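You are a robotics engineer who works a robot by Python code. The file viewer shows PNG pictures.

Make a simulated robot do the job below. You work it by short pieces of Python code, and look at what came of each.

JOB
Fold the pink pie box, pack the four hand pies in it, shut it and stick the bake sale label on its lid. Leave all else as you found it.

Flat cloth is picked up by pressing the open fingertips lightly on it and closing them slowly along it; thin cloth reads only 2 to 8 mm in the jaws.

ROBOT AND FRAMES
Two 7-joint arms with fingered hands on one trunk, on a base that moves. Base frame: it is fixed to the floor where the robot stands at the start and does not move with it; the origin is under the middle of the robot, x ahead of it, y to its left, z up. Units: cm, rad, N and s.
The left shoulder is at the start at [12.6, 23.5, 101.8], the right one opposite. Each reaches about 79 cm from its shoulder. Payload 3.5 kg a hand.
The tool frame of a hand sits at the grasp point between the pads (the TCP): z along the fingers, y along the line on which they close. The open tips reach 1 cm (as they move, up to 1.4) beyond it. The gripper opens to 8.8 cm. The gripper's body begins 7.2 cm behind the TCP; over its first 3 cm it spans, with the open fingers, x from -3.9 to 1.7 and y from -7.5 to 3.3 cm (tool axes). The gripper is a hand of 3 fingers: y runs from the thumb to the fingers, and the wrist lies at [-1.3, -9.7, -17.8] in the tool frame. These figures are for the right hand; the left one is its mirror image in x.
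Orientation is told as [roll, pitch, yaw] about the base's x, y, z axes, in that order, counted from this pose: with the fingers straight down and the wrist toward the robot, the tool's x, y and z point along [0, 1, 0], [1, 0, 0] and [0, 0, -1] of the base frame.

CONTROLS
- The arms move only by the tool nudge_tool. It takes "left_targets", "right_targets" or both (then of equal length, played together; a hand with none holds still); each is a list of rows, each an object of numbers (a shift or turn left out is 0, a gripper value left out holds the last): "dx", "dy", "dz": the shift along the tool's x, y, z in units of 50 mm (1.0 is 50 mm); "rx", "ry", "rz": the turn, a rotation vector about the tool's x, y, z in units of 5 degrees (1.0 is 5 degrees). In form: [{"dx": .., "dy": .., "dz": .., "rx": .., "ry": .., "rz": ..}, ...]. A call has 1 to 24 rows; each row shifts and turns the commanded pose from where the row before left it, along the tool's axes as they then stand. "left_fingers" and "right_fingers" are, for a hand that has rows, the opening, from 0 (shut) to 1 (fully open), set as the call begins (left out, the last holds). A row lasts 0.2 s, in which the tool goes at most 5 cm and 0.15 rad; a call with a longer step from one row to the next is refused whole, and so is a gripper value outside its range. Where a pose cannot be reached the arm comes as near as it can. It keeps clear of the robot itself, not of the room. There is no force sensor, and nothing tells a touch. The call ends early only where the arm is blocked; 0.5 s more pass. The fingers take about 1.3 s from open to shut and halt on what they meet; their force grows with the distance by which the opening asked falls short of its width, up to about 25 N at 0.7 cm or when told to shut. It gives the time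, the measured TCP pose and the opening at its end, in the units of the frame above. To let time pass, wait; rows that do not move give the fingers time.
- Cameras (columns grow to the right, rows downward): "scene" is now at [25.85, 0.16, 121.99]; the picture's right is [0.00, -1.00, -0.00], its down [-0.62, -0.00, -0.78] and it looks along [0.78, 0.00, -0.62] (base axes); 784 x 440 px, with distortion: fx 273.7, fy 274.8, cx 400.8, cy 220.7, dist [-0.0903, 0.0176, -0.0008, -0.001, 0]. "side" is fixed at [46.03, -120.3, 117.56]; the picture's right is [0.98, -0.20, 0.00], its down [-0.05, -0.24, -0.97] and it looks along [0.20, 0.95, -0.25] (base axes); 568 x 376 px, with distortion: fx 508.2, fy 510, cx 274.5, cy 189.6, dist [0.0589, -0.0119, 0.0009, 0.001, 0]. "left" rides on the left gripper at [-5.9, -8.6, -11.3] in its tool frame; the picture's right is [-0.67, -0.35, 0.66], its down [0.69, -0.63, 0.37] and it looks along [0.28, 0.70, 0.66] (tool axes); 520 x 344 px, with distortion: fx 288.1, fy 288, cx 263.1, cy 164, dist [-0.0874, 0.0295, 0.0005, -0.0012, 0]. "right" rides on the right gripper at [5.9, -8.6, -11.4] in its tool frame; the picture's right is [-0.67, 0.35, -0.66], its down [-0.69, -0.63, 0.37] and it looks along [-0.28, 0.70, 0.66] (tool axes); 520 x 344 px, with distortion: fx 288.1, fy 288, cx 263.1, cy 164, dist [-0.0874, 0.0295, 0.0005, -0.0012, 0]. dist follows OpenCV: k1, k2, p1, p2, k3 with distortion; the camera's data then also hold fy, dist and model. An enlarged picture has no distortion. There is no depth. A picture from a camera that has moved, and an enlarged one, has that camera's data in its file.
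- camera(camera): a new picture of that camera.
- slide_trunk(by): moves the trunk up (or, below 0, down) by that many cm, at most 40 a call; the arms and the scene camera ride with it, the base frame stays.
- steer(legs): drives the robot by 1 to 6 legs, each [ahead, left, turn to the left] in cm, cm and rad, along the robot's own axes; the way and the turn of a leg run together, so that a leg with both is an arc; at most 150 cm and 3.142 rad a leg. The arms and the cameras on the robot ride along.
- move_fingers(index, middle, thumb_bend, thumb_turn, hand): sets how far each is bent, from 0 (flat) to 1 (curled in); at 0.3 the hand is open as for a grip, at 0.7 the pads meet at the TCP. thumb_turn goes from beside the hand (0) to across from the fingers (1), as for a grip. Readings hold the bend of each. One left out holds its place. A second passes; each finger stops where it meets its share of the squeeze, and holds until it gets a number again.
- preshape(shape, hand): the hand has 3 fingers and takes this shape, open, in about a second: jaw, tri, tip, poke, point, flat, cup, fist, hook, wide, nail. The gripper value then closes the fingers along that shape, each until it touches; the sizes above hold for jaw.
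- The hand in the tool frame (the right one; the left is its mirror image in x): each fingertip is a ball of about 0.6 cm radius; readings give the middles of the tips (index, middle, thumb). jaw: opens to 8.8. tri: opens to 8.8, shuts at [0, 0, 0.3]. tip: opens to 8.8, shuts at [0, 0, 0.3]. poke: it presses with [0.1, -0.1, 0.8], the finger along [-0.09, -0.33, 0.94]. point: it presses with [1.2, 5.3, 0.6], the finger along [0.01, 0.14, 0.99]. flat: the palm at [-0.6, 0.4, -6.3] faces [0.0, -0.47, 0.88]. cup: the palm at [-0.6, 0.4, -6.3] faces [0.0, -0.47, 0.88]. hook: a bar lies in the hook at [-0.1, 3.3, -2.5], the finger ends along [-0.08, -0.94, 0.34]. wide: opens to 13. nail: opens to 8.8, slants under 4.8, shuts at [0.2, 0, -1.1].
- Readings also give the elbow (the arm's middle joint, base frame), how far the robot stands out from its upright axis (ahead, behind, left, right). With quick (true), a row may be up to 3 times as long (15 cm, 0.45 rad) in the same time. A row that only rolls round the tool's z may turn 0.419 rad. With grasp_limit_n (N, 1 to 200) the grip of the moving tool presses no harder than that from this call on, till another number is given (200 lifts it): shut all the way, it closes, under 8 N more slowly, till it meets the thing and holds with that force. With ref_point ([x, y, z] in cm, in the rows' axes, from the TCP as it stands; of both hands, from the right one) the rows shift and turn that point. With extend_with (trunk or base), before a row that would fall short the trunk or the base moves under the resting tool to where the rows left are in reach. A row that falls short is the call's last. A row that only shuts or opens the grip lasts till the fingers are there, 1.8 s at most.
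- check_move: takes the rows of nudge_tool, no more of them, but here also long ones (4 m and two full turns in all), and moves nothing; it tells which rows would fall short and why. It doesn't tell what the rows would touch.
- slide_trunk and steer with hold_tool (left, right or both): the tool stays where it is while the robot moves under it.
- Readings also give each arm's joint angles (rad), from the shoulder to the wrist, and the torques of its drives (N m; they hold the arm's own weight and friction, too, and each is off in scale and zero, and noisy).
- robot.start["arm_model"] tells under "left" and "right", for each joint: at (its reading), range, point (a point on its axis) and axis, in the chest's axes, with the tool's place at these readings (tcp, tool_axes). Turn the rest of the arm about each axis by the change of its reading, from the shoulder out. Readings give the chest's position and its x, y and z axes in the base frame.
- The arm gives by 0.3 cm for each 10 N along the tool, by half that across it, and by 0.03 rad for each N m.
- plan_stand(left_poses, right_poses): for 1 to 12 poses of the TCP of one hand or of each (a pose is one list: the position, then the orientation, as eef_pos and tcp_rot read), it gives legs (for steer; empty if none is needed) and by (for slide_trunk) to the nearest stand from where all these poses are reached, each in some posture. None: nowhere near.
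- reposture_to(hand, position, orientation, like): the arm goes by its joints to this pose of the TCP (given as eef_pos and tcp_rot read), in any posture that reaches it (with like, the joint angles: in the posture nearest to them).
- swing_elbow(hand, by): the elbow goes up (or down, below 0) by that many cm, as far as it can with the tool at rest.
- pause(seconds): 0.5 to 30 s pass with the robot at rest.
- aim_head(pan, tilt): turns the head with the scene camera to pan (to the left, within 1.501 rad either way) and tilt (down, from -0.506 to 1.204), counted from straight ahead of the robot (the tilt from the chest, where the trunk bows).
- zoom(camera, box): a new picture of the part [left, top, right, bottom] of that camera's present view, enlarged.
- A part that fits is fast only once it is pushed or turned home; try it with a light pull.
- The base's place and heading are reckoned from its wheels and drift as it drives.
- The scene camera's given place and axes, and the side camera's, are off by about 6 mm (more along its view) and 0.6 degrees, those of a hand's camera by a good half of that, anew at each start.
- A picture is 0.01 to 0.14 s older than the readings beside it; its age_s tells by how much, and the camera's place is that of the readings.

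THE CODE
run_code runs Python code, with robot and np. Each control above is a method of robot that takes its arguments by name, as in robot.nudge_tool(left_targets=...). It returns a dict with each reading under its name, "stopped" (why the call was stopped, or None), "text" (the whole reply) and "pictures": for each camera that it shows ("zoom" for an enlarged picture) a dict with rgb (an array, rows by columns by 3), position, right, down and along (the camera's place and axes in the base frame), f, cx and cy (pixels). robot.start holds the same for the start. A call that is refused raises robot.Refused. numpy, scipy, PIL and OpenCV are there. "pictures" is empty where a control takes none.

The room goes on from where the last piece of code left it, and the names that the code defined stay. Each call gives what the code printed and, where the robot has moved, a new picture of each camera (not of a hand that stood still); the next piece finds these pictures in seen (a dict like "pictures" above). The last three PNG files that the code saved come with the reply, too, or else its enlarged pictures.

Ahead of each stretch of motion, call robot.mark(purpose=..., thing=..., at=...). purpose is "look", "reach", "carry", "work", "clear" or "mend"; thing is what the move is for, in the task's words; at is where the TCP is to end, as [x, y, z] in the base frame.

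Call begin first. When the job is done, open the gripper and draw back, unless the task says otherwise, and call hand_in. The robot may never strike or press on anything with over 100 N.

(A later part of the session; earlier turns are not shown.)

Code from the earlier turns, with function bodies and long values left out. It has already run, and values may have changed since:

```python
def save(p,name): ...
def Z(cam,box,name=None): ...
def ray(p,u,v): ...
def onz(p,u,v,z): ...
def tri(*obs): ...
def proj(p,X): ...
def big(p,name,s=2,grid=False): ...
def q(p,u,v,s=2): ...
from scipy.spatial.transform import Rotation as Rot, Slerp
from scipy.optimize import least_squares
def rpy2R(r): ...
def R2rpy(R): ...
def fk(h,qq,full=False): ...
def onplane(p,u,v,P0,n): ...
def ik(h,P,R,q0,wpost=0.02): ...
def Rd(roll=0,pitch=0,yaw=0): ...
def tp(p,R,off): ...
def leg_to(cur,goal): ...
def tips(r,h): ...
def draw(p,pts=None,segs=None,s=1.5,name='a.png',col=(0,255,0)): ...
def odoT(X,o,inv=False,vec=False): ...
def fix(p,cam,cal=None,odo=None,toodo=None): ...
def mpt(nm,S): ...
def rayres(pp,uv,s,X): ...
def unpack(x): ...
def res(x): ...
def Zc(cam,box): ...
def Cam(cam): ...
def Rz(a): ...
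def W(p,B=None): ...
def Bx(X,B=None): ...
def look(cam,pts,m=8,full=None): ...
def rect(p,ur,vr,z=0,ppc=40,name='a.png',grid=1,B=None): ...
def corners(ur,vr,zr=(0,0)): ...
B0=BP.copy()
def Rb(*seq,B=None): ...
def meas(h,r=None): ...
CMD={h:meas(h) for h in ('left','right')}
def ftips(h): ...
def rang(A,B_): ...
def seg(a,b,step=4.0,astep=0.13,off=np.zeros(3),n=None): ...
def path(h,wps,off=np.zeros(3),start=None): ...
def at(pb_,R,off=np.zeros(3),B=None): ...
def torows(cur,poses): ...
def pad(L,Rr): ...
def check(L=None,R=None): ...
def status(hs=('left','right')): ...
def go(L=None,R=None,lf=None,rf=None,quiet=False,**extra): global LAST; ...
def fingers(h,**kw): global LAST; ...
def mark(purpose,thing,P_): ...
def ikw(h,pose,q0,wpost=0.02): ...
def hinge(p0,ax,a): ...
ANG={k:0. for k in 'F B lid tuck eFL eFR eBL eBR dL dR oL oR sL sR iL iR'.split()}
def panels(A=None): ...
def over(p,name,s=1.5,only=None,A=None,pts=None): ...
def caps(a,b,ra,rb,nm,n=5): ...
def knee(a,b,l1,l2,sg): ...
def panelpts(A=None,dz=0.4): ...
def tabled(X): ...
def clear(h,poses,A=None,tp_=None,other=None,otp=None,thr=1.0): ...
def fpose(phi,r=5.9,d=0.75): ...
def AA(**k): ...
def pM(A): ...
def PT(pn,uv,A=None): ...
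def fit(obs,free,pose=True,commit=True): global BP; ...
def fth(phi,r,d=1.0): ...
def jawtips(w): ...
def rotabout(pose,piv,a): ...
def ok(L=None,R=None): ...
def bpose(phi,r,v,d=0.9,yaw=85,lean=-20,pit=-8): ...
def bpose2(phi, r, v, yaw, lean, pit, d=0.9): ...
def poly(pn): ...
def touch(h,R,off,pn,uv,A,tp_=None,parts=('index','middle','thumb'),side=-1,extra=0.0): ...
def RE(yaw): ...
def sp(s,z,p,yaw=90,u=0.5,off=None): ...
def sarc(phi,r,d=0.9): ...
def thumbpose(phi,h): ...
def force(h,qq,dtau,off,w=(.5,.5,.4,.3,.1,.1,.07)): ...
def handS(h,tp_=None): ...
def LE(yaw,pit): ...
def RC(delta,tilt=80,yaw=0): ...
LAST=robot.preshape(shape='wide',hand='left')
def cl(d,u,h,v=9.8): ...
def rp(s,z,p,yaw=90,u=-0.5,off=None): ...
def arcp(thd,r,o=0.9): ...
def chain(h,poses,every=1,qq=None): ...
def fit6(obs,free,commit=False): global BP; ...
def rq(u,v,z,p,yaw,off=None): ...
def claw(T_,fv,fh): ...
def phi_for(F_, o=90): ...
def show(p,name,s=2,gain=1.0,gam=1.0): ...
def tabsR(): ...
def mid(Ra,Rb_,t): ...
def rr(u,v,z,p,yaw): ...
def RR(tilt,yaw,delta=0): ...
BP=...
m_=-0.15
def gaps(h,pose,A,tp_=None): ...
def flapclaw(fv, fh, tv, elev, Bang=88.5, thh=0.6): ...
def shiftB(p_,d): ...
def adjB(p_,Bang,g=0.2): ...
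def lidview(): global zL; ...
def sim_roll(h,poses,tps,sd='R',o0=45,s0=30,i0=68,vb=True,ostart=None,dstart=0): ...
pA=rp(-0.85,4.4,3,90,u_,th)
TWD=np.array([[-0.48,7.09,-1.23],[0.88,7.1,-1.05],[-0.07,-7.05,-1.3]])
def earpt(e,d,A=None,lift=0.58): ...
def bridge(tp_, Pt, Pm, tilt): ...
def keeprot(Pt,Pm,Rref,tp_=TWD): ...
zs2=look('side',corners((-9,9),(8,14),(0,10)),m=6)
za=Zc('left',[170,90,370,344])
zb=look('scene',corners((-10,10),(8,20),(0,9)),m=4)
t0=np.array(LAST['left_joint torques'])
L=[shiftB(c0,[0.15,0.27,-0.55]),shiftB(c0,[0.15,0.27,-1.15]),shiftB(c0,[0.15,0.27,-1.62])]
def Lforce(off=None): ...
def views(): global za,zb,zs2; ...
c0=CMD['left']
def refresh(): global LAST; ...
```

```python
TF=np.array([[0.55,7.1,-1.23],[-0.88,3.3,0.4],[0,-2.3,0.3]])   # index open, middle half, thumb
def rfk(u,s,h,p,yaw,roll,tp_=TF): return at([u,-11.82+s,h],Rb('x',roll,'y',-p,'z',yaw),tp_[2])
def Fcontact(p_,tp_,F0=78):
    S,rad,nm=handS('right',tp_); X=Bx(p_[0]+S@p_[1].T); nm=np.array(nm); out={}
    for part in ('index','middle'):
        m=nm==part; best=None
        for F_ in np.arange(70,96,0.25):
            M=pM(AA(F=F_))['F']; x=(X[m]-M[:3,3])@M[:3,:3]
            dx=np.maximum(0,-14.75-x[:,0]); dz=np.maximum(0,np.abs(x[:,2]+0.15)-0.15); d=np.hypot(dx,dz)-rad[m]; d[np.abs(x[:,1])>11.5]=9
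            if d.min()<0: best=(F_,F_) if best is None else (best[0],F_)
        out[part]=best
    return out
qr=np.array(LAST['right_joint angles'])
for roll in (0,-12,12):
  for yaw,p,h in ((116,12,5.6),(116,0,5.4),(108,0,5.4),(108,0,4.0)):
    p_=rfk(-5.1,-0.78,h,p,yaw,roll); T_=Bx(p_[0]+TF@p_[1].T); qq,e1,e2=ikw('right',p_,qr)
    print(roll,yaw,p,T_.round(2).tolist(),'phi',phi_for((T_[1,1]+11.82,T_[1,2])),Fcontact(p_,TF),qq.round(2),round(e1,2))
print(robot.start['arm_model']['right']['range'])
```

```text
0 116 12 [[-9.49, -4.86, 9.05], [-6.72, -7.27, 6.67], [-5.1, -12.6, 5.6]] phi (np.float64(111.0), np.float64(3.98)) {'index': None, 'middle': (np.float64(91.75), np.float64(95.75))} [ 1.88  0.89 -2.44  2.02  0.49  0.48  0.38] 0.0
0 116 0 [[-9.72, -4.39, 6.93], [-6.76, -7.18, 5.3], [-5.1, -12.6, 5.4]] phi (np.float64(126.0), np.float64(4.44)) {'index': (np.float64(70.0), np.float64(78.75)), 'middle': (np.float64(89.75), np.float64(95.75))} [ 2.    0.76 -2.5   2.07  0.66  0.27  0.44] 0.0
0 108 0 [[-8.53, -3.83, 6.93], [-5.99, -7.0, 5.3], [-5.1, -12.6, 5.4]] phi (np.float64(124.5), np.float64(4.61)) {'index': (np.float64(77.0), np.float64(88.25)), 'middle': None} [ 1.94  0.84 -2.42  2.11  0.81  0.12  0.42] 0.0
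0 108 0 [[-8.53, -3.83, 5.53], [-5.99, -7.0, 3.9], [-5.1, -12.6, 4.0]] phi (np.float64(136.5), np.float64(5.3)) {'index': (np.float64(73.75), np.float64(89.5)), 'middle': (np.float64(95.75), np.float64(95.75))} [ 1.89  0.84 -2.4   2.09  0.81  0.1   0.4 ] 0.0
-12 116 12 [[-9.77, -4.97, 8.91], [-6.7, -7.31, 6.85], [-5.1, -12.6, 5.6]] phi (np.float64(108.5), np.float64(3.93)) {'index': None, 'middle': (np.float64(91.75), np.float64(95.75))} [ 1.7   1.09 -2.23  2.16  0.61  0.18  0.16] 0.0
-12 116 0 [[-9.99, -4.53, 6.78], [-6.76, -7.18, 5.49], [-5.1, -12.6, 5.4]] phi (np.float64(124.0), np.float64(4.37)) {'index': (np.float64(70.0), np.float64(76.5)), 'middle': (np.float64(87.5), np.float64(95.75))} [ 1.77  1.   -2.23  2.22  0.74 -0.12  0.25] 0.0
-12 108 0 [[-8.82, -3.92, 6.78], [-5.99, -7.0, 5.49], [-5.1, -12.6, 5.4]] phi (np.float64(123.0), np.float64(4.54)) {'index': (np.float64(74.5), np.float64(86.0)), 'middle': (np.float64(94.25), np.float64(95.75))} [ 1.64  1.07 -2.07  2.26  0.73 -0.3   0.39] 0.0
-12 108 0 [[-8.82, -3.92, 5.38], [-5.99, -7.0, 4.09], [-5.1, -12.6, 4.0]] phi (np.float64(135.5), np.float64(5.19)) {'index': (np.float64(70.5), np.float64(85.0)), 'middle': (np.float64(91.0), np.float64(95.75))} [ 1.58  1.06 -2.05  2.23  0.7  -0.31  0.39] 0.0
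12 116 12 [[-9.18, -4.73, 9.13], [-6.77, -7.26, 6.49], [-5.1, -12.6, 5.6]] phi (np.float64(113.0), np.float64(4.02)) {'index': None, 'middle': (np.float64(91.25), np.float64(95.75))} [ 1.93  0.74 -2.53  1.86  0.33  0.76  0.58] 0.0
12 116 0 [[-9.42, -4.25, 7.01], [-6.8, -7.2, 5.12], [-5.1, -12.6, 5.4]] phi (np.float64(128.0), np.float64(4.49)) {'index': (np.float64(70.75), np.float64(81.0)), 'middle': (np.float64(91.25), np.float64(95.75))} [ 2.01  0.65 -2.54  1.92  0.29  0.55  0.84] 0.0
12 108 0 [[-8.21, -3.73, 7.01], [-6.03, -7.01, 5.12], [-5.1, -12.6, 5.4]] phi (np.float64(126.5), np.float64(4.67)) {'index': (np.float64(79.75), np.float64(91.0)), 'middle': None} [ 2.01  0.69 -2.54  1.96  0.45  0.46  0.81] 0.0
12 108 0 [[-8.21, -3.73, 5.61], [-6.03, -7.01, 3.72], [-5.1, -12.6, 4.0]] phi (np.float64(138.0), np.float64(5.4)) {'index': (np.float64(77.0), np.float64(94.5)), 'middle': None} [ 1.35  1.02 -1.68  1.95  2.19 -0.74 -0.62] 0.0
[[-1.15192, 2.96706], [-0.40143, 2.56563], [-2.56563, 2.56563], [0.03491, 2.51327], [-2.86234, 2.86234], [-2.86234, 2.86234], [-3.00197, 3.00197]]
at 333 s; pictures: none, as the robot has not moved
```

```python
ANG.update(F=81.5,B=80,eFL=80,eBL=88)
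def flapclaw2(Pi,tv,elev,thh,tp_=TWD):
    # index tip at Pi; thumb at (.,tv,thh)
    def f(x):
        R=Rot.from_rotvec(x).as_matrix()@R_init; p_=at(Pi,R,tp_[0]); T_=Bx(p_[0]+tp_@R.T); z=Rz(-BP[3])@R[:,2]
        return [T_[2,1]-tv,T_[2,2]-thh,5*(np.arcsin(-z[2])-np.radians(elev))]
    R_init=RC(-10,60,-10); x=least_squares(f,np.zeros(3)).x
    return at(Pi,Rot.from_rotvec(x).as_matrix()@R_init,tp_[0])
up=shiftB(CMD['left'],[0,0.6,2.4])
W3=bridge(TWD,[-7.25,14.3,9.0],[6.7,13.6,9.0],33)
W2=bridge(TWD,[-7.3,16.3,5.2],[6.7,15.0,5.9],52)
Wb=flapclaw2([9.75,13.9,4.6],16.6,31,2.8)
Wa=flapclaw2([9.75,10.6,4.6],14.1,31,1.6)
La=path('left',[(up,1.3)]); Lb=path('left',[(W3,2.5),(W2,2.5),(Wb,2.5),(Wa,2.0)],start=up)
for p_ in La+Lb: print(Bx(p_[0]+TWD@p_[1].T).round(1).tolist(),gaps('left',p_,ANG,TWD))
print(ok(L=La+Lb))
```

```text
[[7.1, 10.8, 9.0], [7.2, 12.0, 8.3], [-6.9, 12.4, 8.3]] {'thumb/eFL': 0.92, 'middle/eBL': 1.03, 'index/dL': 1.38, 'middle/dL': 1.48}
[[7.1, 11.1, 10.2], [7.2, 12.3, 9.5], [-6.9, 12.7, 9.5]] {'middle/dL': 1.43}
[[6.9, 11.8, 10.0], [7.0, 13.0, 9.3], [-7.2, 13.5, 9.3]] {}
[[6.7, 12.6, 9.9], [6.8, 13.6, 9.0], [-7.4, 14.3, 9.0]] {}
[[6.6, 13.1, 9.0], [6.8, 14.1, 8.0], [-7.4, 15.0, 7.8]] {}
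[[6.6, 13.7, 8.0], [6.8, 14.5, 6.9], [-7.4, 15.7, 6.5]] {}
[[6.5, 14.3, 7.1], [6.8, 15.0, 5.9], [-7.4, 16.3, 5.2]] {}
[[8.1, 14.1, 5.8], [8.4, 14.7, 4.6], [-5.7, 16.5, 4.0]] {}
[[9.8, 13.9, 4.6], [10.0, 14.4, 3.4], [-4.0, 16.6, 2.8]] {'thumb/table': 2.4}
[[9.8, 12.2, 4.6], [10.1, 12.8, 3.4], [-3.8, 15.4, 2.2]] {'index/eBL': 1.0, 'index/B': 1.22, 'thumb/oL': 1.5, 'thumb/table': 1.8}
[[9.7, 10.6, 4.6], [10.1, 11.1, 3.4], [-3.6, 14.1, 1.6]] {'index/eBL': 0.3, 'index/B': 0.63, 'thumb/oL': 0.91, 'index/dL': 1.08, 'middle/eBL': 1.22, 'thumb/table': 1.2}
check n=11: every row is in reach
True
at 333 s; pictures: scene, side
```

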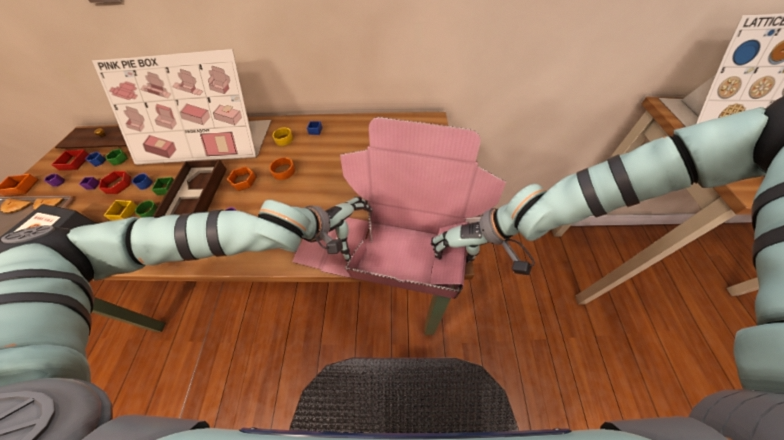

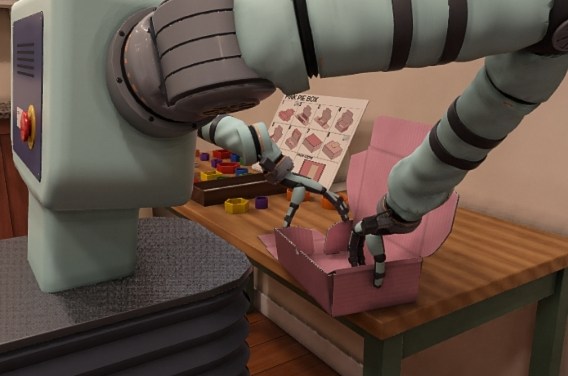

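```python
Wb=flapclaw2([9.5,13.6,4.7],16.3,31,2.8)
Lb=path('left',[(W3,2.5),(W2,2.5),(Wb,2.5)],start=up)
mark('mend','pie box: take the left hand off the ears',Wb[0])
go(R=[shiftB(pA,[0,0,-0.15])],quiet=True)
go(L=La,quiet=True)
go(L=Lb,lf=1.0,quiet=True)
fingers('left',index=0.06,middle=0.1); status()
ps=look('scene',corners((-10,12),(-20,22),(0,8)),m=4); over(ps,'a.png',1.5,pts=tips(LAST,'left'))
pl=Cam('left'); over(pl,'b.png',2,pts=tips(LAST,'left'))
zs2=look('side',corners((-9,9),(-12,14),(0,8)),m=6); over(zs2,'c.png',1.8,only=['F','B','eFL','eBL','oR'],pts=tips(LAST,'left'))
```

```text
left [0.06, 0.11, 0.0, 1.0] [[-0.8, 7.61, -1.47], [0.88, 7.63, -0.62], [-0.03, -7.11, -1.29]] None
left tcp [ 2.45 14.06  2.84] err [-0.08  0.04 -0.02] [0.3 0.2 0.2] w 13.18 bend [0.06, 0.11, 0.0, 1.0]
   tips [[9.9, 13.62, 5.11], [10.14, 13.73, 3.25], [-4.4, 16.34, 2.76]] tq [11.69, 5.96, 4.42, -0.11, 0.09, 0.41, 0.08] q [1.19, 1.02, -1.85, 1.53, 0.64, 0.63, 1.37] elb [-22.  41.  32.]
right tcp [-0.43 -9.8   4.7 ] err [ 0.13  0.13 -0.02] [-0.1 -0.3  0.3] w 5.21 bend [0.47, 0.47, 0.45, 1.0]
   tips [[-0.82, -6.67, 4.58], [0.5, -6.69, 4.58], [-0.38, -12.92, 4.22]] tq [8.09, 2.42, 3.81, -0.07, 0.0, 0.16, -0.04] q [1.71, 1.01, -2.16, 2.04, 0.95, -0.08, 0.46] elb [ -2. -40.  43.]
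at 338 s; pictures: scene, right, left, side, a.png, b.png, c.png
```

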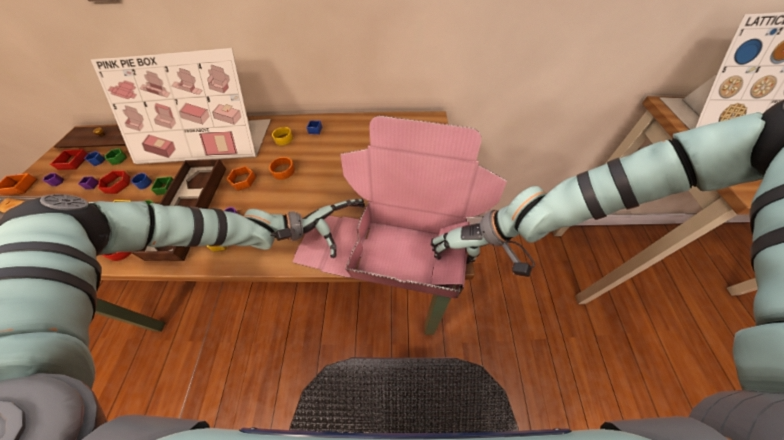

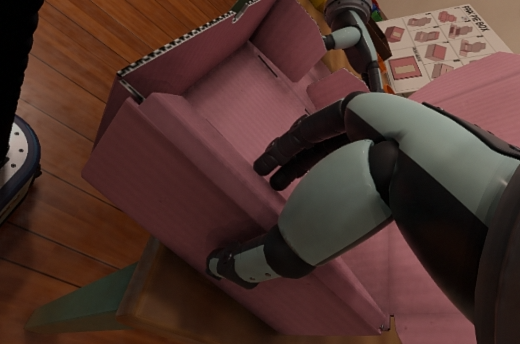

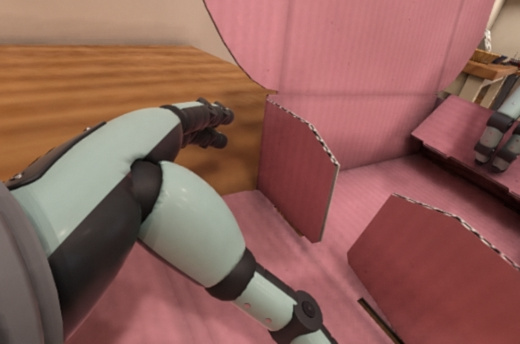

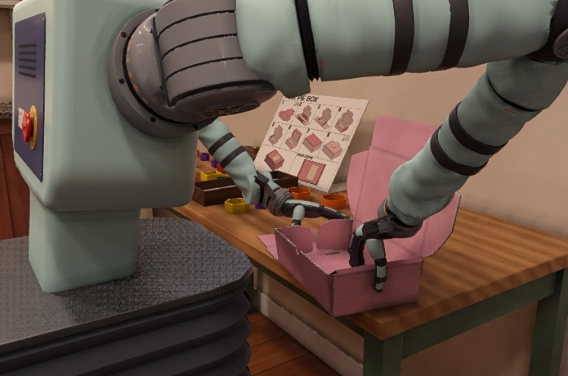

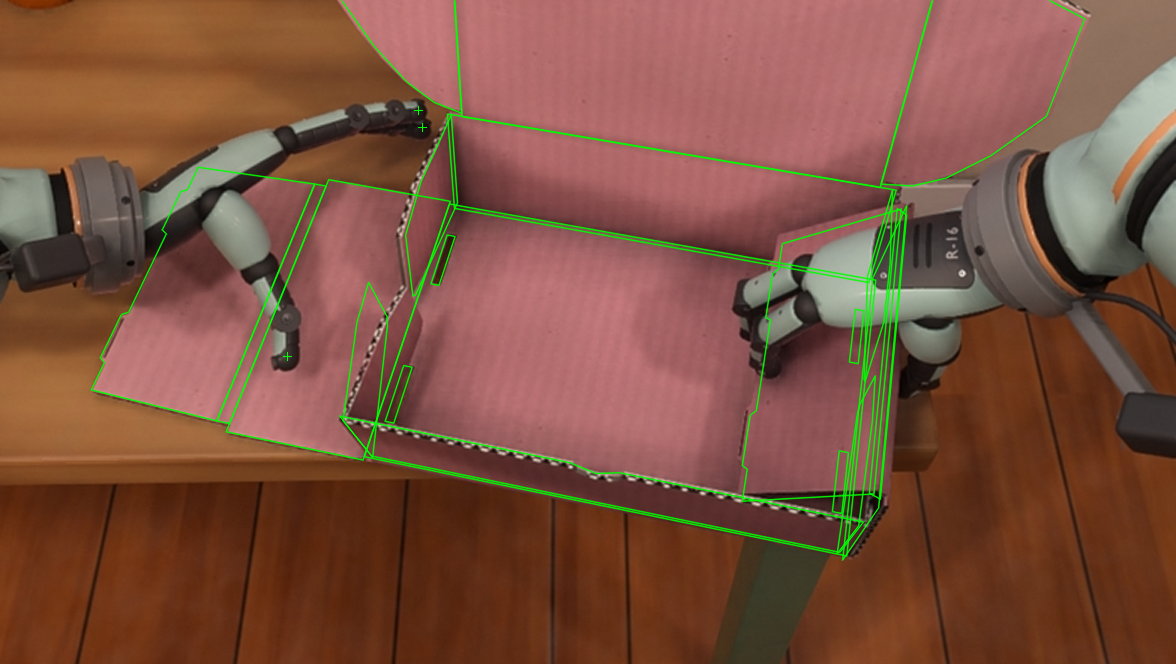

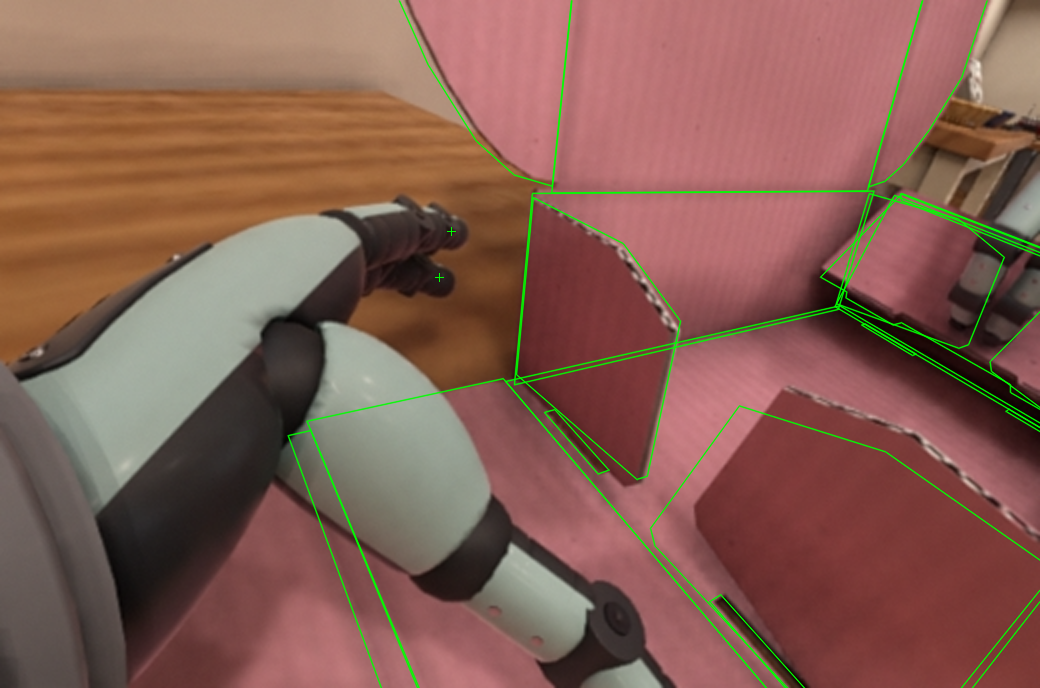

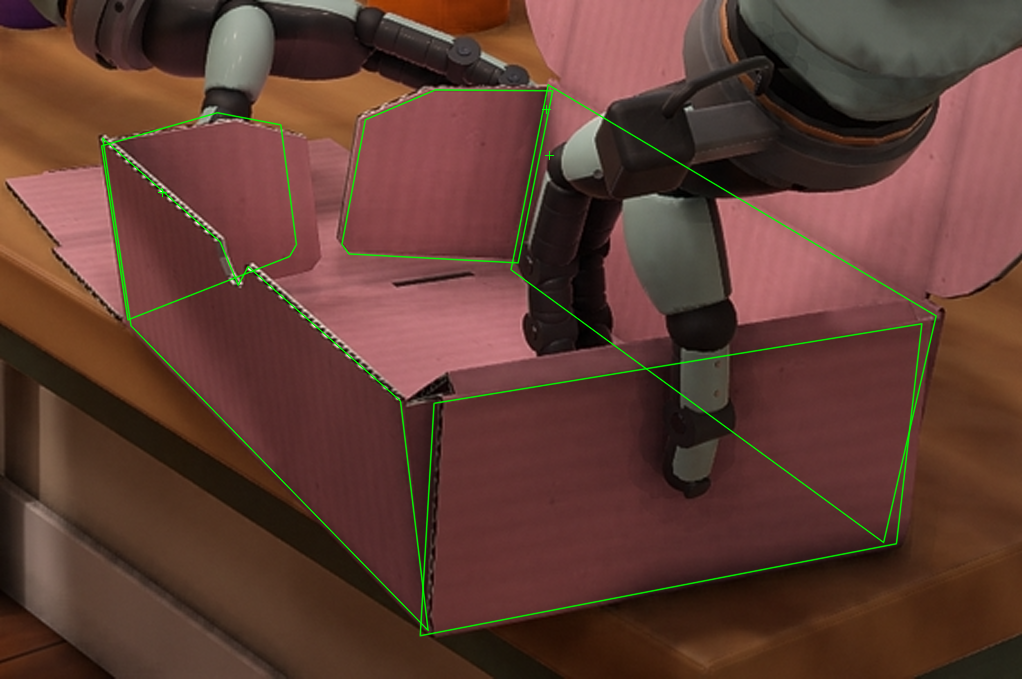

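```python
tw=ftips('left'); tl=tw[2]; t0=np.array(LAST['left_joint torques'])
Wa=flapclaw2([9.95,10.7,5.0],14.1,31,1.4,tw); Wh=flapclaw2([9.85,10.45,4.2],14.0,31,-0.4,tw)
L=path('left',[(Wa,1.8),(Wh,0.7)],off=tl)
for p_ in L: print(Bx(p_[0]+tw@p_[1].T).round(1).tolist(),gaps('left',p_,ANG,tw))
mark('work','pie box: hold it down by its left flap',Wh[0])
go(L=L); print(Lforce(tl),ftips('left'))
z1=lidview(); show(z1,'b.png',1.2)
pl=Cam('left'); over(pl,'c.png',2,pts=tips(LAST,'left'))
```

```text
[[10.0, 12.1, 5.1], [10.3, 12.2, 3.2], [-4.1, 15.2, 2.1]] {'index/eBL': 1.05, 'index/B': 1.15, 'thumb/oL': 1.38, 'thumb/table': 1.68}
[[9.9, 10.7, 5.0], [10.4, 10.8, 3.2], [-3.9, 14.1, 1.4]] {'index/B': 0.33, 'index/eBL': 0.42, 'thumb/oL': 0.71, 'index/dL': 1.07, 'middle/eBL': 1.1, 'middle/B': 1.29, 'thumb/table': 1.0, 'flange/table': 2.46}
[[9.9, 10.6, 4.7], [10.4, 10.7, 2.9], [-3.9, 14.1, 0.8]] {'thumb/oL': 0.11, 'index/eBL': 0.28, 'index/B': 0.58, 'middle/eBL': 1.11, 'middle/B': 1.27, 'index/dL': 1.52, 'thumb/table': 0.4, 'flange/table': 1.91}
[[9.9, 10.5, 4.5], [10.4, 10.6, 2.7], [-3.8, 14.0, 0.2]] {'thumb/oL': -0.47, 'index/eBL': 0.23, 'index/B': 0.51, 'flange/iL': 1.07, 'middle/eBL': 1.13, 'middle/B': 1.59, 'thumb/table': -0.2, 'flange/table': 1.36, 'wrist/table': 2.31, 'middle/table': 2.38}
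[[9.9, 10.4, 4.2], [10.4, 10.5, 2.4], [-3.7, 14.0, -0.4]] {'thumb/oL': -0.49, 'index/eBL': 0.19, 'index/B': 0.44, 'flange/iL': 0.53, 'middle/eBL': 1.13, 'wrist/iL': 1.5, 'middle/B': 1.54, 'thumb/table': -0.8, 'flange/table': 0.81, 'wrist/table': 1.66, 'palm/table': 2.05, 'middle/table': 2.13}
t 339.3
left tcp [ 2.86 11.41  1.17] err [-0.04  0.12  0.39] [ 0.1  1.  -0.1] w 13.27 bend [0.05, 0.1, 0.0, 1.0]
   tips [[9.75, 10.51, 4.52], [10.55, 10.56, 2.69], [-4.03, 13.93, 0.64]] tq [8.01, 4.68, 0.75, 0.85, -0.78, -0.82, -0.47] q [1.11, 0.92, -1.77, 1.42, 0.57, 0.71, 1.23] elb [-21.  39.  28.]
right tcp [-0.43 -9.81  4.68] err [ 0.12  0.11 -0.04] [-0.1 -0.2  0.3] w 5.2 bend [0.48, 0.47, 0.45, 1.0]
   tips [[-0.92, -6.64, 4.48], [0.5, -6.71, 4.56], [-0.39, -12.94, 4.2]] tq [8.31, 3.43, 3.53, 0.33, 0.01, 0.19, -0.07] q [1.71, 1.01, -2.16, 2.04, 0.95, -0.08, 0.46] elb [ -2. -40.  43.]
(array([4.095, 1.511, 8.926]), array([ 0.61,  0.53, -0.18,  0.49,  0.05, -0.06, -0.05])) [[-0.91  7.52 -1.46]
 [ 0.88  7.81 -0.62]
 [-0.66 -7.2  -1.37]]
at 339 s; pictures: scene, left, side, b.png, c.png
```

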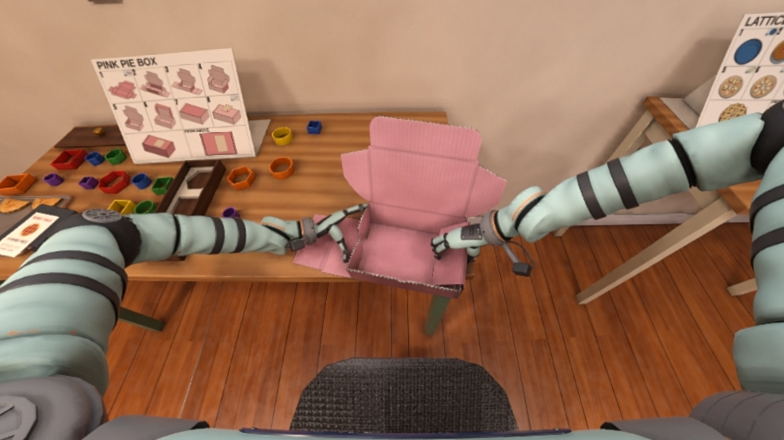

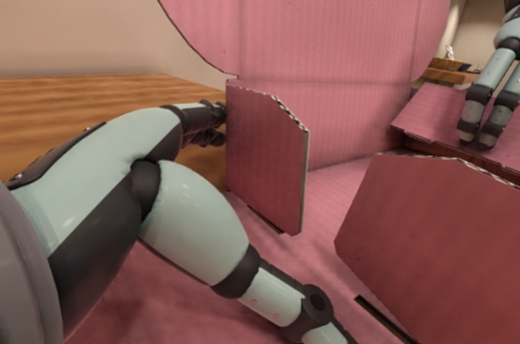

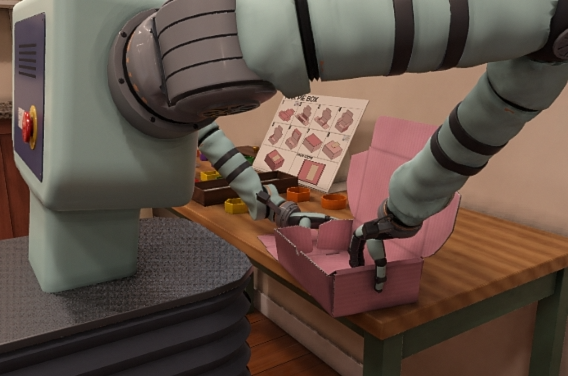

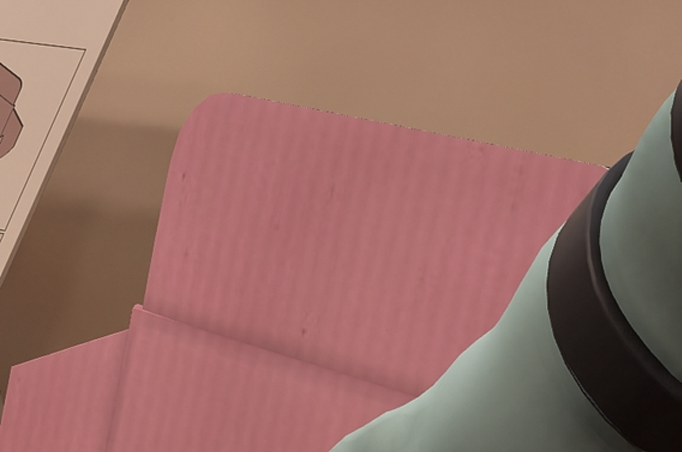

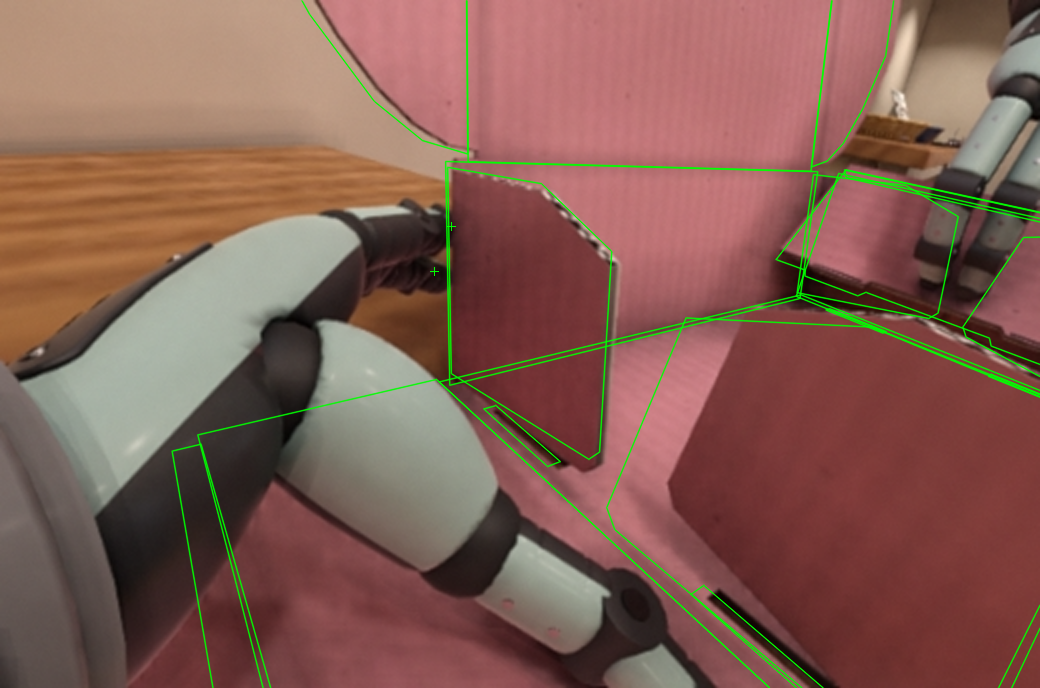

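```python
tj=ftips('right'); th=tj[2]; print(tj)
ANG.update(eFL=96,eBL=88,B=81)
Rr=path('right',[(rp(-1.1,5.3,24,90,-0.5,th),2.0),(rp(-1.6,5.7,46,90,-0.5,th),2.0),(rp(-3.4,5.1,54,90,-0.6,th),1.5),(rp(-5.2,4.1,55,91,-1.5,th),1.5),(rp(-5.5,4.0,55,94,-4.5,th),2.0)],off=th)
for p_ in Rr: print(Bx(p_[0]+tj@p_[1].T).round(1).tolist())
ok(R=Rr); qq=chain('right',Rr,3)
Rf=path('right',[(rfk(-5.3,-3.4,5.3,54,95,0),1.3),(rfk(-5.3,-1.0,5.9,46,100,0),1.3),(rfk(-5.2,-0.8,6.0,28,112,-8),2.0),(rfk(-5.1,-0.78,5.9,14,116,-12),2.0)],off=TF[2],start=Rr[-1])
As=sim_roll('right',Rf,TF,o0=46,s0=40,i0=59)
for p_ in Rf[-5:]: print(Bx(p_[0]+TF@p_[1].T).round(1).tolist())
ok(R=Rr+Rf); chain('right',Rf,2,qq)
```

```text
[[ 0.47  3.16  0.36]
 [-0.95  3.09  0.28]
 [-0.02 -3.15  0.32]]
[[-1.0, -6.8, 5.6], [0.4, -6.9, 5.7], [-0.5, -13.0, 4.6]]
[[-1.0, -6.9, 6.8], [0.4, -7.0, 6.8], [-0.5, -13.0, 4.9]]
[[-1.0, -7.1, 7.8], [0.4, -7.2, 7.9], [-0.5, -12.9, 5.3]]
[[-1.0, -7.7, 8.7], [0.4, -7.8, 8.7], [-0.5, -13.1, 5.4]]
[[-1.0, -8.3, 9.5], [0.4, -8.4, 9.5], [-0.5, -13.3, 5.6]]
[[-1.0, -9.0, 10.2], [0.4, -9.1, 10.2], [-0.5, -13.4, 5.7]]
[[-1.0, -10.2, 10.2], [0.4, -10.3, 10.2], [-0.6, -14.3, 5.4]]
[[-1.1, -11.5, 10.2], [0.3, -11.6, 10.2], [-0.6, -15.2, 5.1]]
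[[-1.6, -12.4, 9.7], [-0.2, -12.5, 9.7], [-1.0, -16.1, 4.6]]
[[-2.1, -13.4, 9.2], [-0.6, -13.5, 9.2], [-1.5, -17.0, 4.1]]
[[-3.6, -13.5, 9.2], [-2.2, -13.6, 9.2], [-3.0, -17.2, 4.0]]
[[-5.2, -13.7, 9.1], [-3.8, -13.7, 9.1], [-4.5, -17.3, 4.0]]
check n=12: every row is in reach
0 [ 1.63  1.07 -2.11  2.03  0.89  0.04  0.4 ] 0.0 0.0
3 [ 1.39  1.2  -1.98  1.98  0.71  0.48  0.17] 0.0 0.0
6 [ 1.18  1.21 -1.9   1.83  0.51  0.98 -0.01] 0.0 0.0
9 [ 1.09  1.21 -1.9   1.74  0.38  1.19 -0.07] 0.0 0.0
11 [ 1.07  1.24 -1.92  1.81  0.33  1.19 -0.1 ] 0.0 0.0
0 th [ -4.9 -16.    5. ] fi [ -4.3 -12.6   9.5] o 58.5 ('thumb', 6.6) phi 99 None {'thumb/oR': 0.36, 'thumb/sR': 0.9}
1 th [ -5.3 -15.2   5.3] fi [ -4.7 -11.8   9.8] o 66.0 ('thumb', 6.4) phi 99 None {'thumb/oR': 0.34, 'thumb/sR': 0.95}
2 th [ -5.3 -14.4   5.5] fi [ -4.8 -10.8   9.8] o 73.5 ('thumb', 6.2) phi 99 None {'thumb/oR': 0.36}
3 th [ -5.3 -13.6   5.7] fi [-5.  -9.8  9.8] o 81.0 ('thumb', 6.1) phi 99 None {'thumb/oR': 0.33}
4 th [ -5.3 -12.8   5.9] fi [-5.1 -8.8  9.9] o 89.0 ('thumb', 6.1) phi 99 None {'thumb/oR': 0.36}
5 th [ -5.3 -12.8   5.9] fi [-5.5 -8.4  9.5] o 89.5 ('thumb', 6.1) phi 99 None {'thumb/oR': 0.35}
6 th [ -5.2 -12.7   6. ] fi [-5.9 -8.   9.1] o 90.0 ('thumb', 6.1) phi 99 None {'thumb/oR': 0.35, 'thumb/sR': 0.99}
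7 th [ -5.2 -12.6   6. ] fi [-6.2 -7.7  8.6] o 90.5 ('thumb', 6.1) phi 99 None {'thumb/oR': 0.34, 'thumb/sR': 0.9}
8 th [ -5.2 -12.6   6. ] fi [-6.5 -7.5  8. ] o 91.0 ('thumb', 6.1) phi 99 None {'thumb/oR': 0.37, 'middle/iR': 0.76, 'thumb/sR': 0.87}
9 th [ -5.1 -12.6   5.9] fi [-6.7 -7.3  7.3] o 91.0 ('thumb', 6.0) phi 102 ('middle', 3.8) {'thumb/oR': 0.35, 'middle/iR': 0.35, 'thumb/sR': 0.78}
[[-7.5, -6.9, 13.1], [-5.5, -8.4, 9.5], [-5.3, -12.8, 5.9]]
[[-8.1, -6.3, 12.5], [-5.9, -8.0, 9.1], [-5.2, -12.7, 6.0]]
[[-8.8, -5.8, 11.7], [-6.2, -7.7, 8.6], [-5.2, -12.6, 6.0]]
[[-9.3, -5.4, 10.6], [-6.5, -7.5, 8.0], [-5.2, -12.6, 6.0]]
[[-9.7, -5.1, 9.5], [-6.7, -7.3, 7.3], [-5.1, -12.6, 5.9]]
check n=22: every row is in reach
0 [ 1.09  1.23 -1.92  1.83  0.35  1.15 -0.09] 0.0 0.0
2 [ 1.15  1.22 -1.94  1.88  0.38  1.03 -0.03] 0.0 0.0
4 [ 1.26  1.19 -1.98  1.92  0.4   0.9   0.07] 0.0 0.0
6 [ 1.42  1.19 -2.06  2.01  0.39  0.65  0.16] 0.0 0.0
8 [ 1.58  1.15 -2.15  2.11  0.41  0.36  0.26] 0.0 0.0
9 [ 1.65  1.12 -2.18  2.16  0.44  0.2   0.3 ] 0.0 0.0
at 339 s; pictures: scene, side
```

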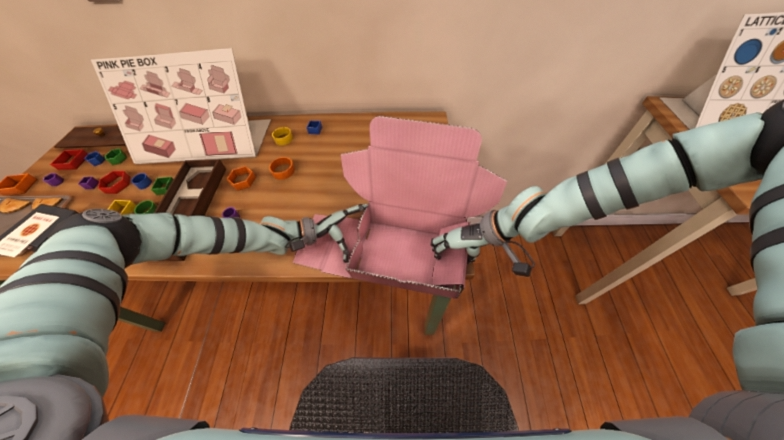

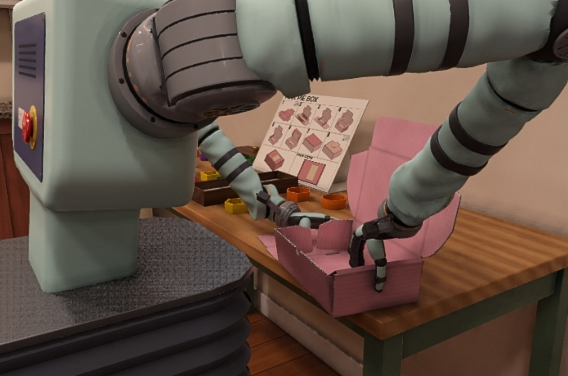

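```python
mark('reach','pie box: front end of the right wall',Rr[-1][0])
go(R=Rr,quiet=True)
fingers('right',index=0.12,middle=0.46,thumb_bend=0.55)
TF=ftips('right')
def rfk(u,s,h,p,yaw,roll): return at([u,-11.82+s,h],Rb('x',roll,'y',-p,'z',yaw),TF[2])
Rf=path('right',[(rfk(-5.3,-3.4,5.3,54,95,0),1.3),(rfk(-5.3,-1.05,5.9,46,100,0),1.3),(rfk(-5.2,-0.9,6.0,28,112,-8),2.0),(rfk(-5.1,-0.88,5.9,14,116,-12),2.0)],off=TF[2])
mark('work','pie box: raise the right wall',Rf[-1][0])
go(R=Rf); print(ftips('right'))
ANG.update(oR=89,sR=42,iR=60)
zb=look('scene',corners((-10,9),(-13,14),(0,9)),m=4); over(zb,'a.png',1.6,pts=tips(LAST,'right'))
pr=Cam('right'); over(pr,'b.png',2,pts=tips(LAST,'right'))
zs2=look('side',corners((-10,9),(-12,14),(0,8)),m=6); over(zs2,'c.png',1.8,only=['F','B','iR','oR'],pts=tips(LAST,'right'))
```

```text
right [0.14, 0.46, 0.51, 0.99] [[0.75, 6.78, -0.77], [-0.9, 3.23, 0.32], [0.04, -2.32, 0.22]] None
t 346.2
left tcp [ 2.83 11.38  1.07] err [-0.07  0.08  0.29] [0.1 0.8 0.2] w 13.31 bend [0.05, 0.1, 0.0, 1.0]
   tips [[9.84, 10.56, 4.46], [10.52, 10.57, 2.62], [-4.1, 13.86, 0.59]] tq [9.11, 5.9, 1.62, -0.16, -0.61, -0.71, -0.43] q [1.1, 0.91, -1.76, 1.42, 0.58, 0.71, 1.22] elb [-21.  39.  28.]
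right tcp [ -6.04 -10.72   6.88] err [0.03 0.   0.2 ] [ 0.1 -0.3 -0.3] w 8.03 bend [0.13, 0.46, 0.54, 0.97]
   tips [[-9.74, -5.26, 9.16], [-6.57, -7.49, 7.36], [-5.3, -13.04, 5.99]] tq [5.85, 2.33, 2.07, 1.08, -0.07, -0.11, 0.01] q [1.64, 1.14, -2.17, 2.17, 0.41, 0.19, 0.32] elb [ -3. -44.  43.]
[[ 0.8   6.89 -0.82]
 [-0.84  3.17  0.49]
 [ 0.4  -2.55  0.2 ]]
at 347 s; pictures: scene, right, side, a.png, b.png, c.png
```

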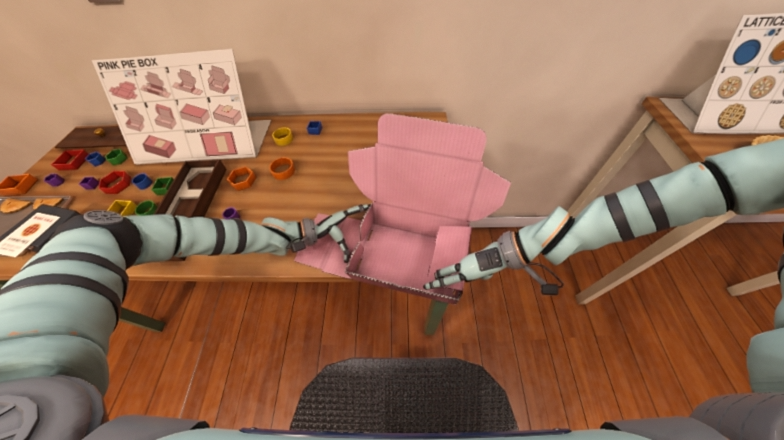

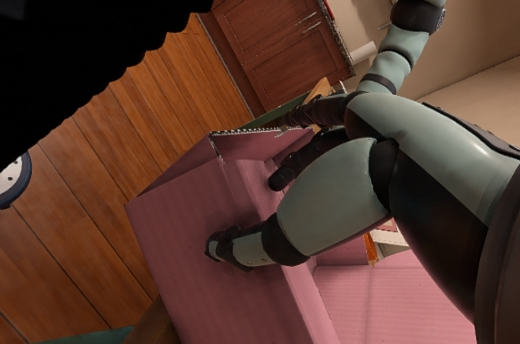

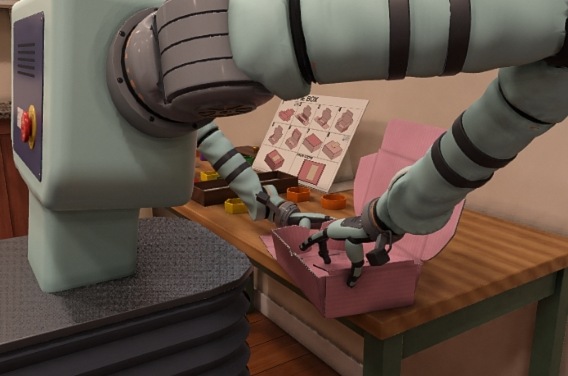

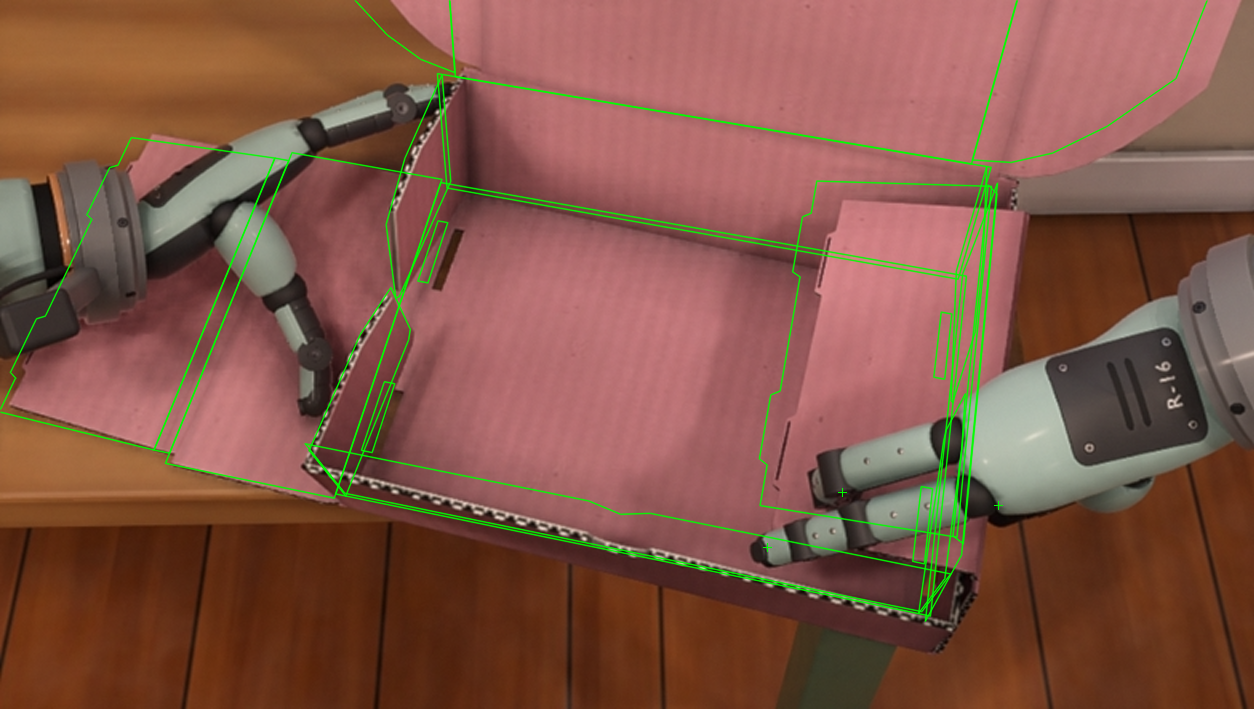

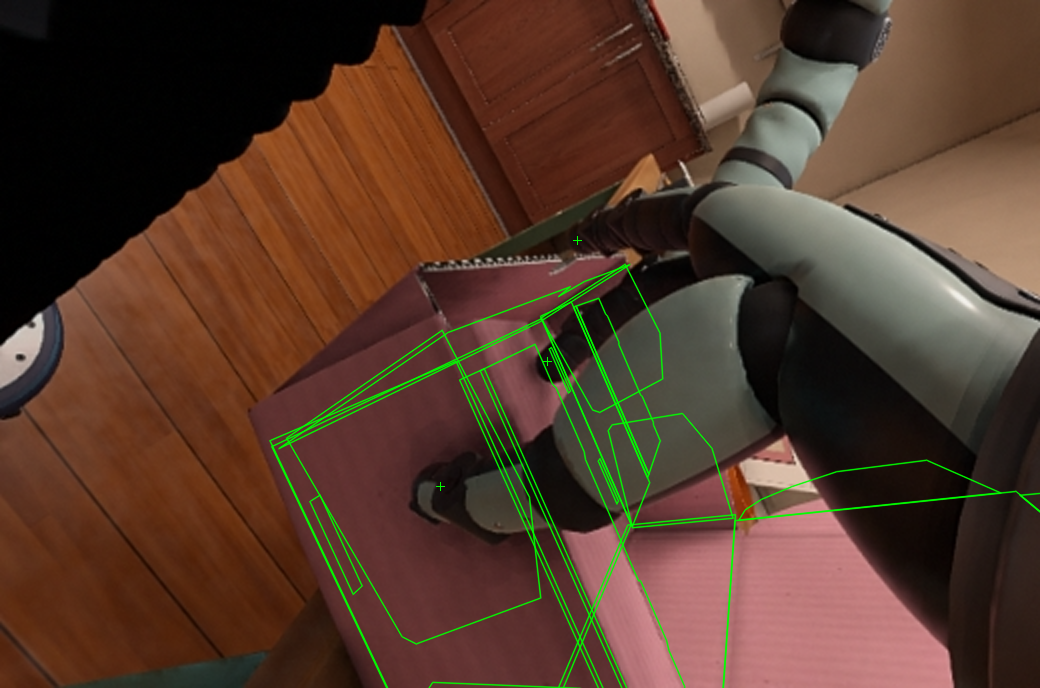

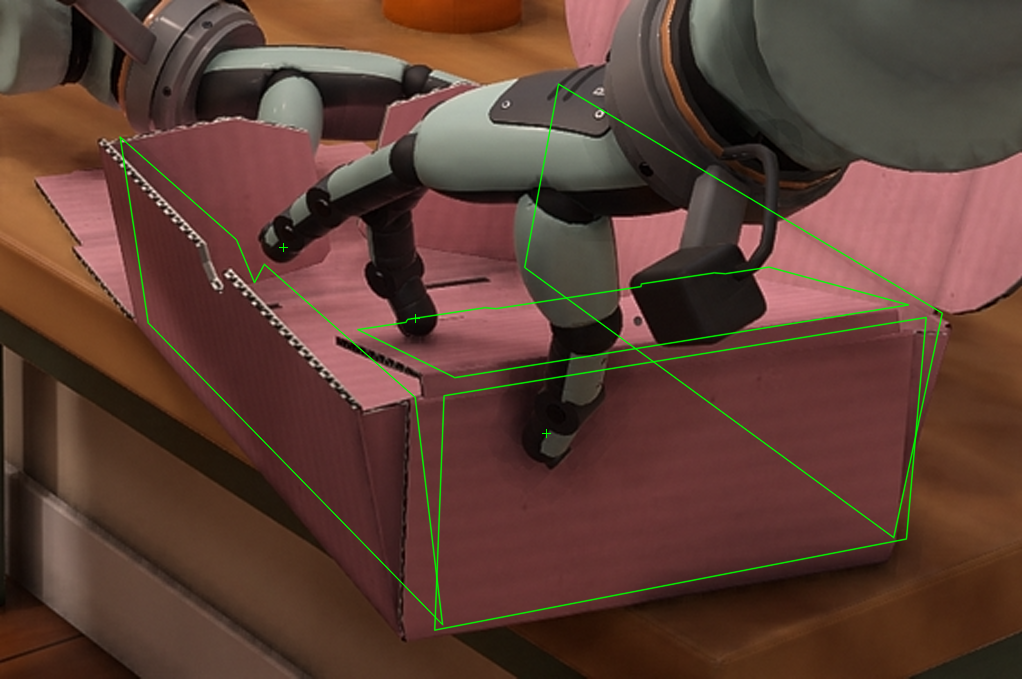

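```python
oS_=(zb,1.6,[('base',(5.62,11.38),(453,229)),('base',(5.62,10.93),(464,231)),('base',(2.47,10.93),(444,291)),('base',(2.47,11.38),(433,289)),('F',(-14.75,11.5,m_),(306,466)),('F',(-14.75,-11.5,m_),(952,628)),('B',(14.72,11.5,m_),(466,72)),('B',(14.72,-11.5,m_),(1015,180)),('iR',(7.08,-26.5,-0.3),(842,200)),('oR',(7.8,-18.95,m_),(1026,214)),('oR',(-7.8,-18.95,m_),(974,594)),('oR',(-7.8,-11.82,m_),(938,651)),('base',(-7.08,26.5),(10,405)),('base',(7.08,26.5),(152,135))])
oD=(zs2,1.8,[('F',(-14.75,11.5,m_),(102,141)),('F',(-14.75,-11.5,m_),(359,409)),('oR',(-7.8,-18.95,m_),(411,400)),('oR',(-7.8,-11.82,m_),(402,639)),('iR',(-7.08,-26.5,-0.3),(337,337)),('base',(-7.08,26.5),(36,180)),('base',(-7.8,18.95),(75,250))])
fit6([oS_,oD],['F','B','oR','iR'],commit=False); fit([oS_,oD],['F','B','oR','iR']); status()
over(zb,'a.png',1.6,pts=tips(LAST,'right')); over(pr,'b.png',2,pts=tips(LAST,'right'))
print(Bx(W([-7.8,-11.8,0]),B0),Bx(W([-7.8,11.8,0]),B0),Bx(W([7.8,-11.8,0]),B0))
```

```text
pose in T [-12.51 -14.12   0.  ] rot -15.3 tilt u,v [-0.2  0.2] dz 0.12 {'F': 77.9, 'B': 76.2, 'oR': 88.1, 'iR': 63.5} res [0.12 0.06 0.05 0.03 0.05 0.09 0.12 0.06 0.15 0.08 0.13 0.15 0.04 0.08 0.08 0.03 0.12 0.02 0.07 0.08 0.09]
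pose in T [-12.46 -14.09   0.  ] rot -15.2 {'F': 78.1, 'B': 75.8, 'oR': 88.0, 'iR': 62.6} res [0.09 0.04 0.07 0.04 0.03 0.08 0.13 0.07 0.15 0.03 0.09 0.2  0.05 0.08 0.12 0.12 0.28 0.16 0.05 0.1  0.05]
left tcp [ 3.03 12.15  1.07] err [-0.07  0.08  0.29] [0.  0.9 0.2] w 13.31 bend [0.05, 0.1, 0.0, 1.0]
   tips [[10.08, 11.62, 4.46], [10.75, 11.66, 2.62], [-3.99, 14.34, 0.59]] tq [9.11, 5.9, 1.62, -0.16, -0.61, -0.71, -0.43] q [1.1, 0.91, -1.76, 1.42, 0.58, 0.71, 1.22] elb [-22.  39.  28.]
right tcp [ -4.9  -10.3    6.88] err [0.03 0.01 0.2 ] [ 0.2 -0.3 -0.3] w 8.03 bend [0.13, 0.46, 0.54, 0.97]
   tips [[-8.83, -4.99, 9.16], [-5.57, -7.09, 7.36], [-4.08, -12.59, 5.99]] tq [5.85, 2.33, 2.07, 1.08, -0.07, -0.11, 0.01] q [1.64, 1.14, -2.17, 2.17, 0.41, 0.19, 0.32] elb [ -1. -43.  43.]
[-23.082 -23.426   0.   ] [-16.881  -0.655   0.   ] [ -8.03  -27.525   0.   ]
at 347 s; pictures: a.png, b.png
```

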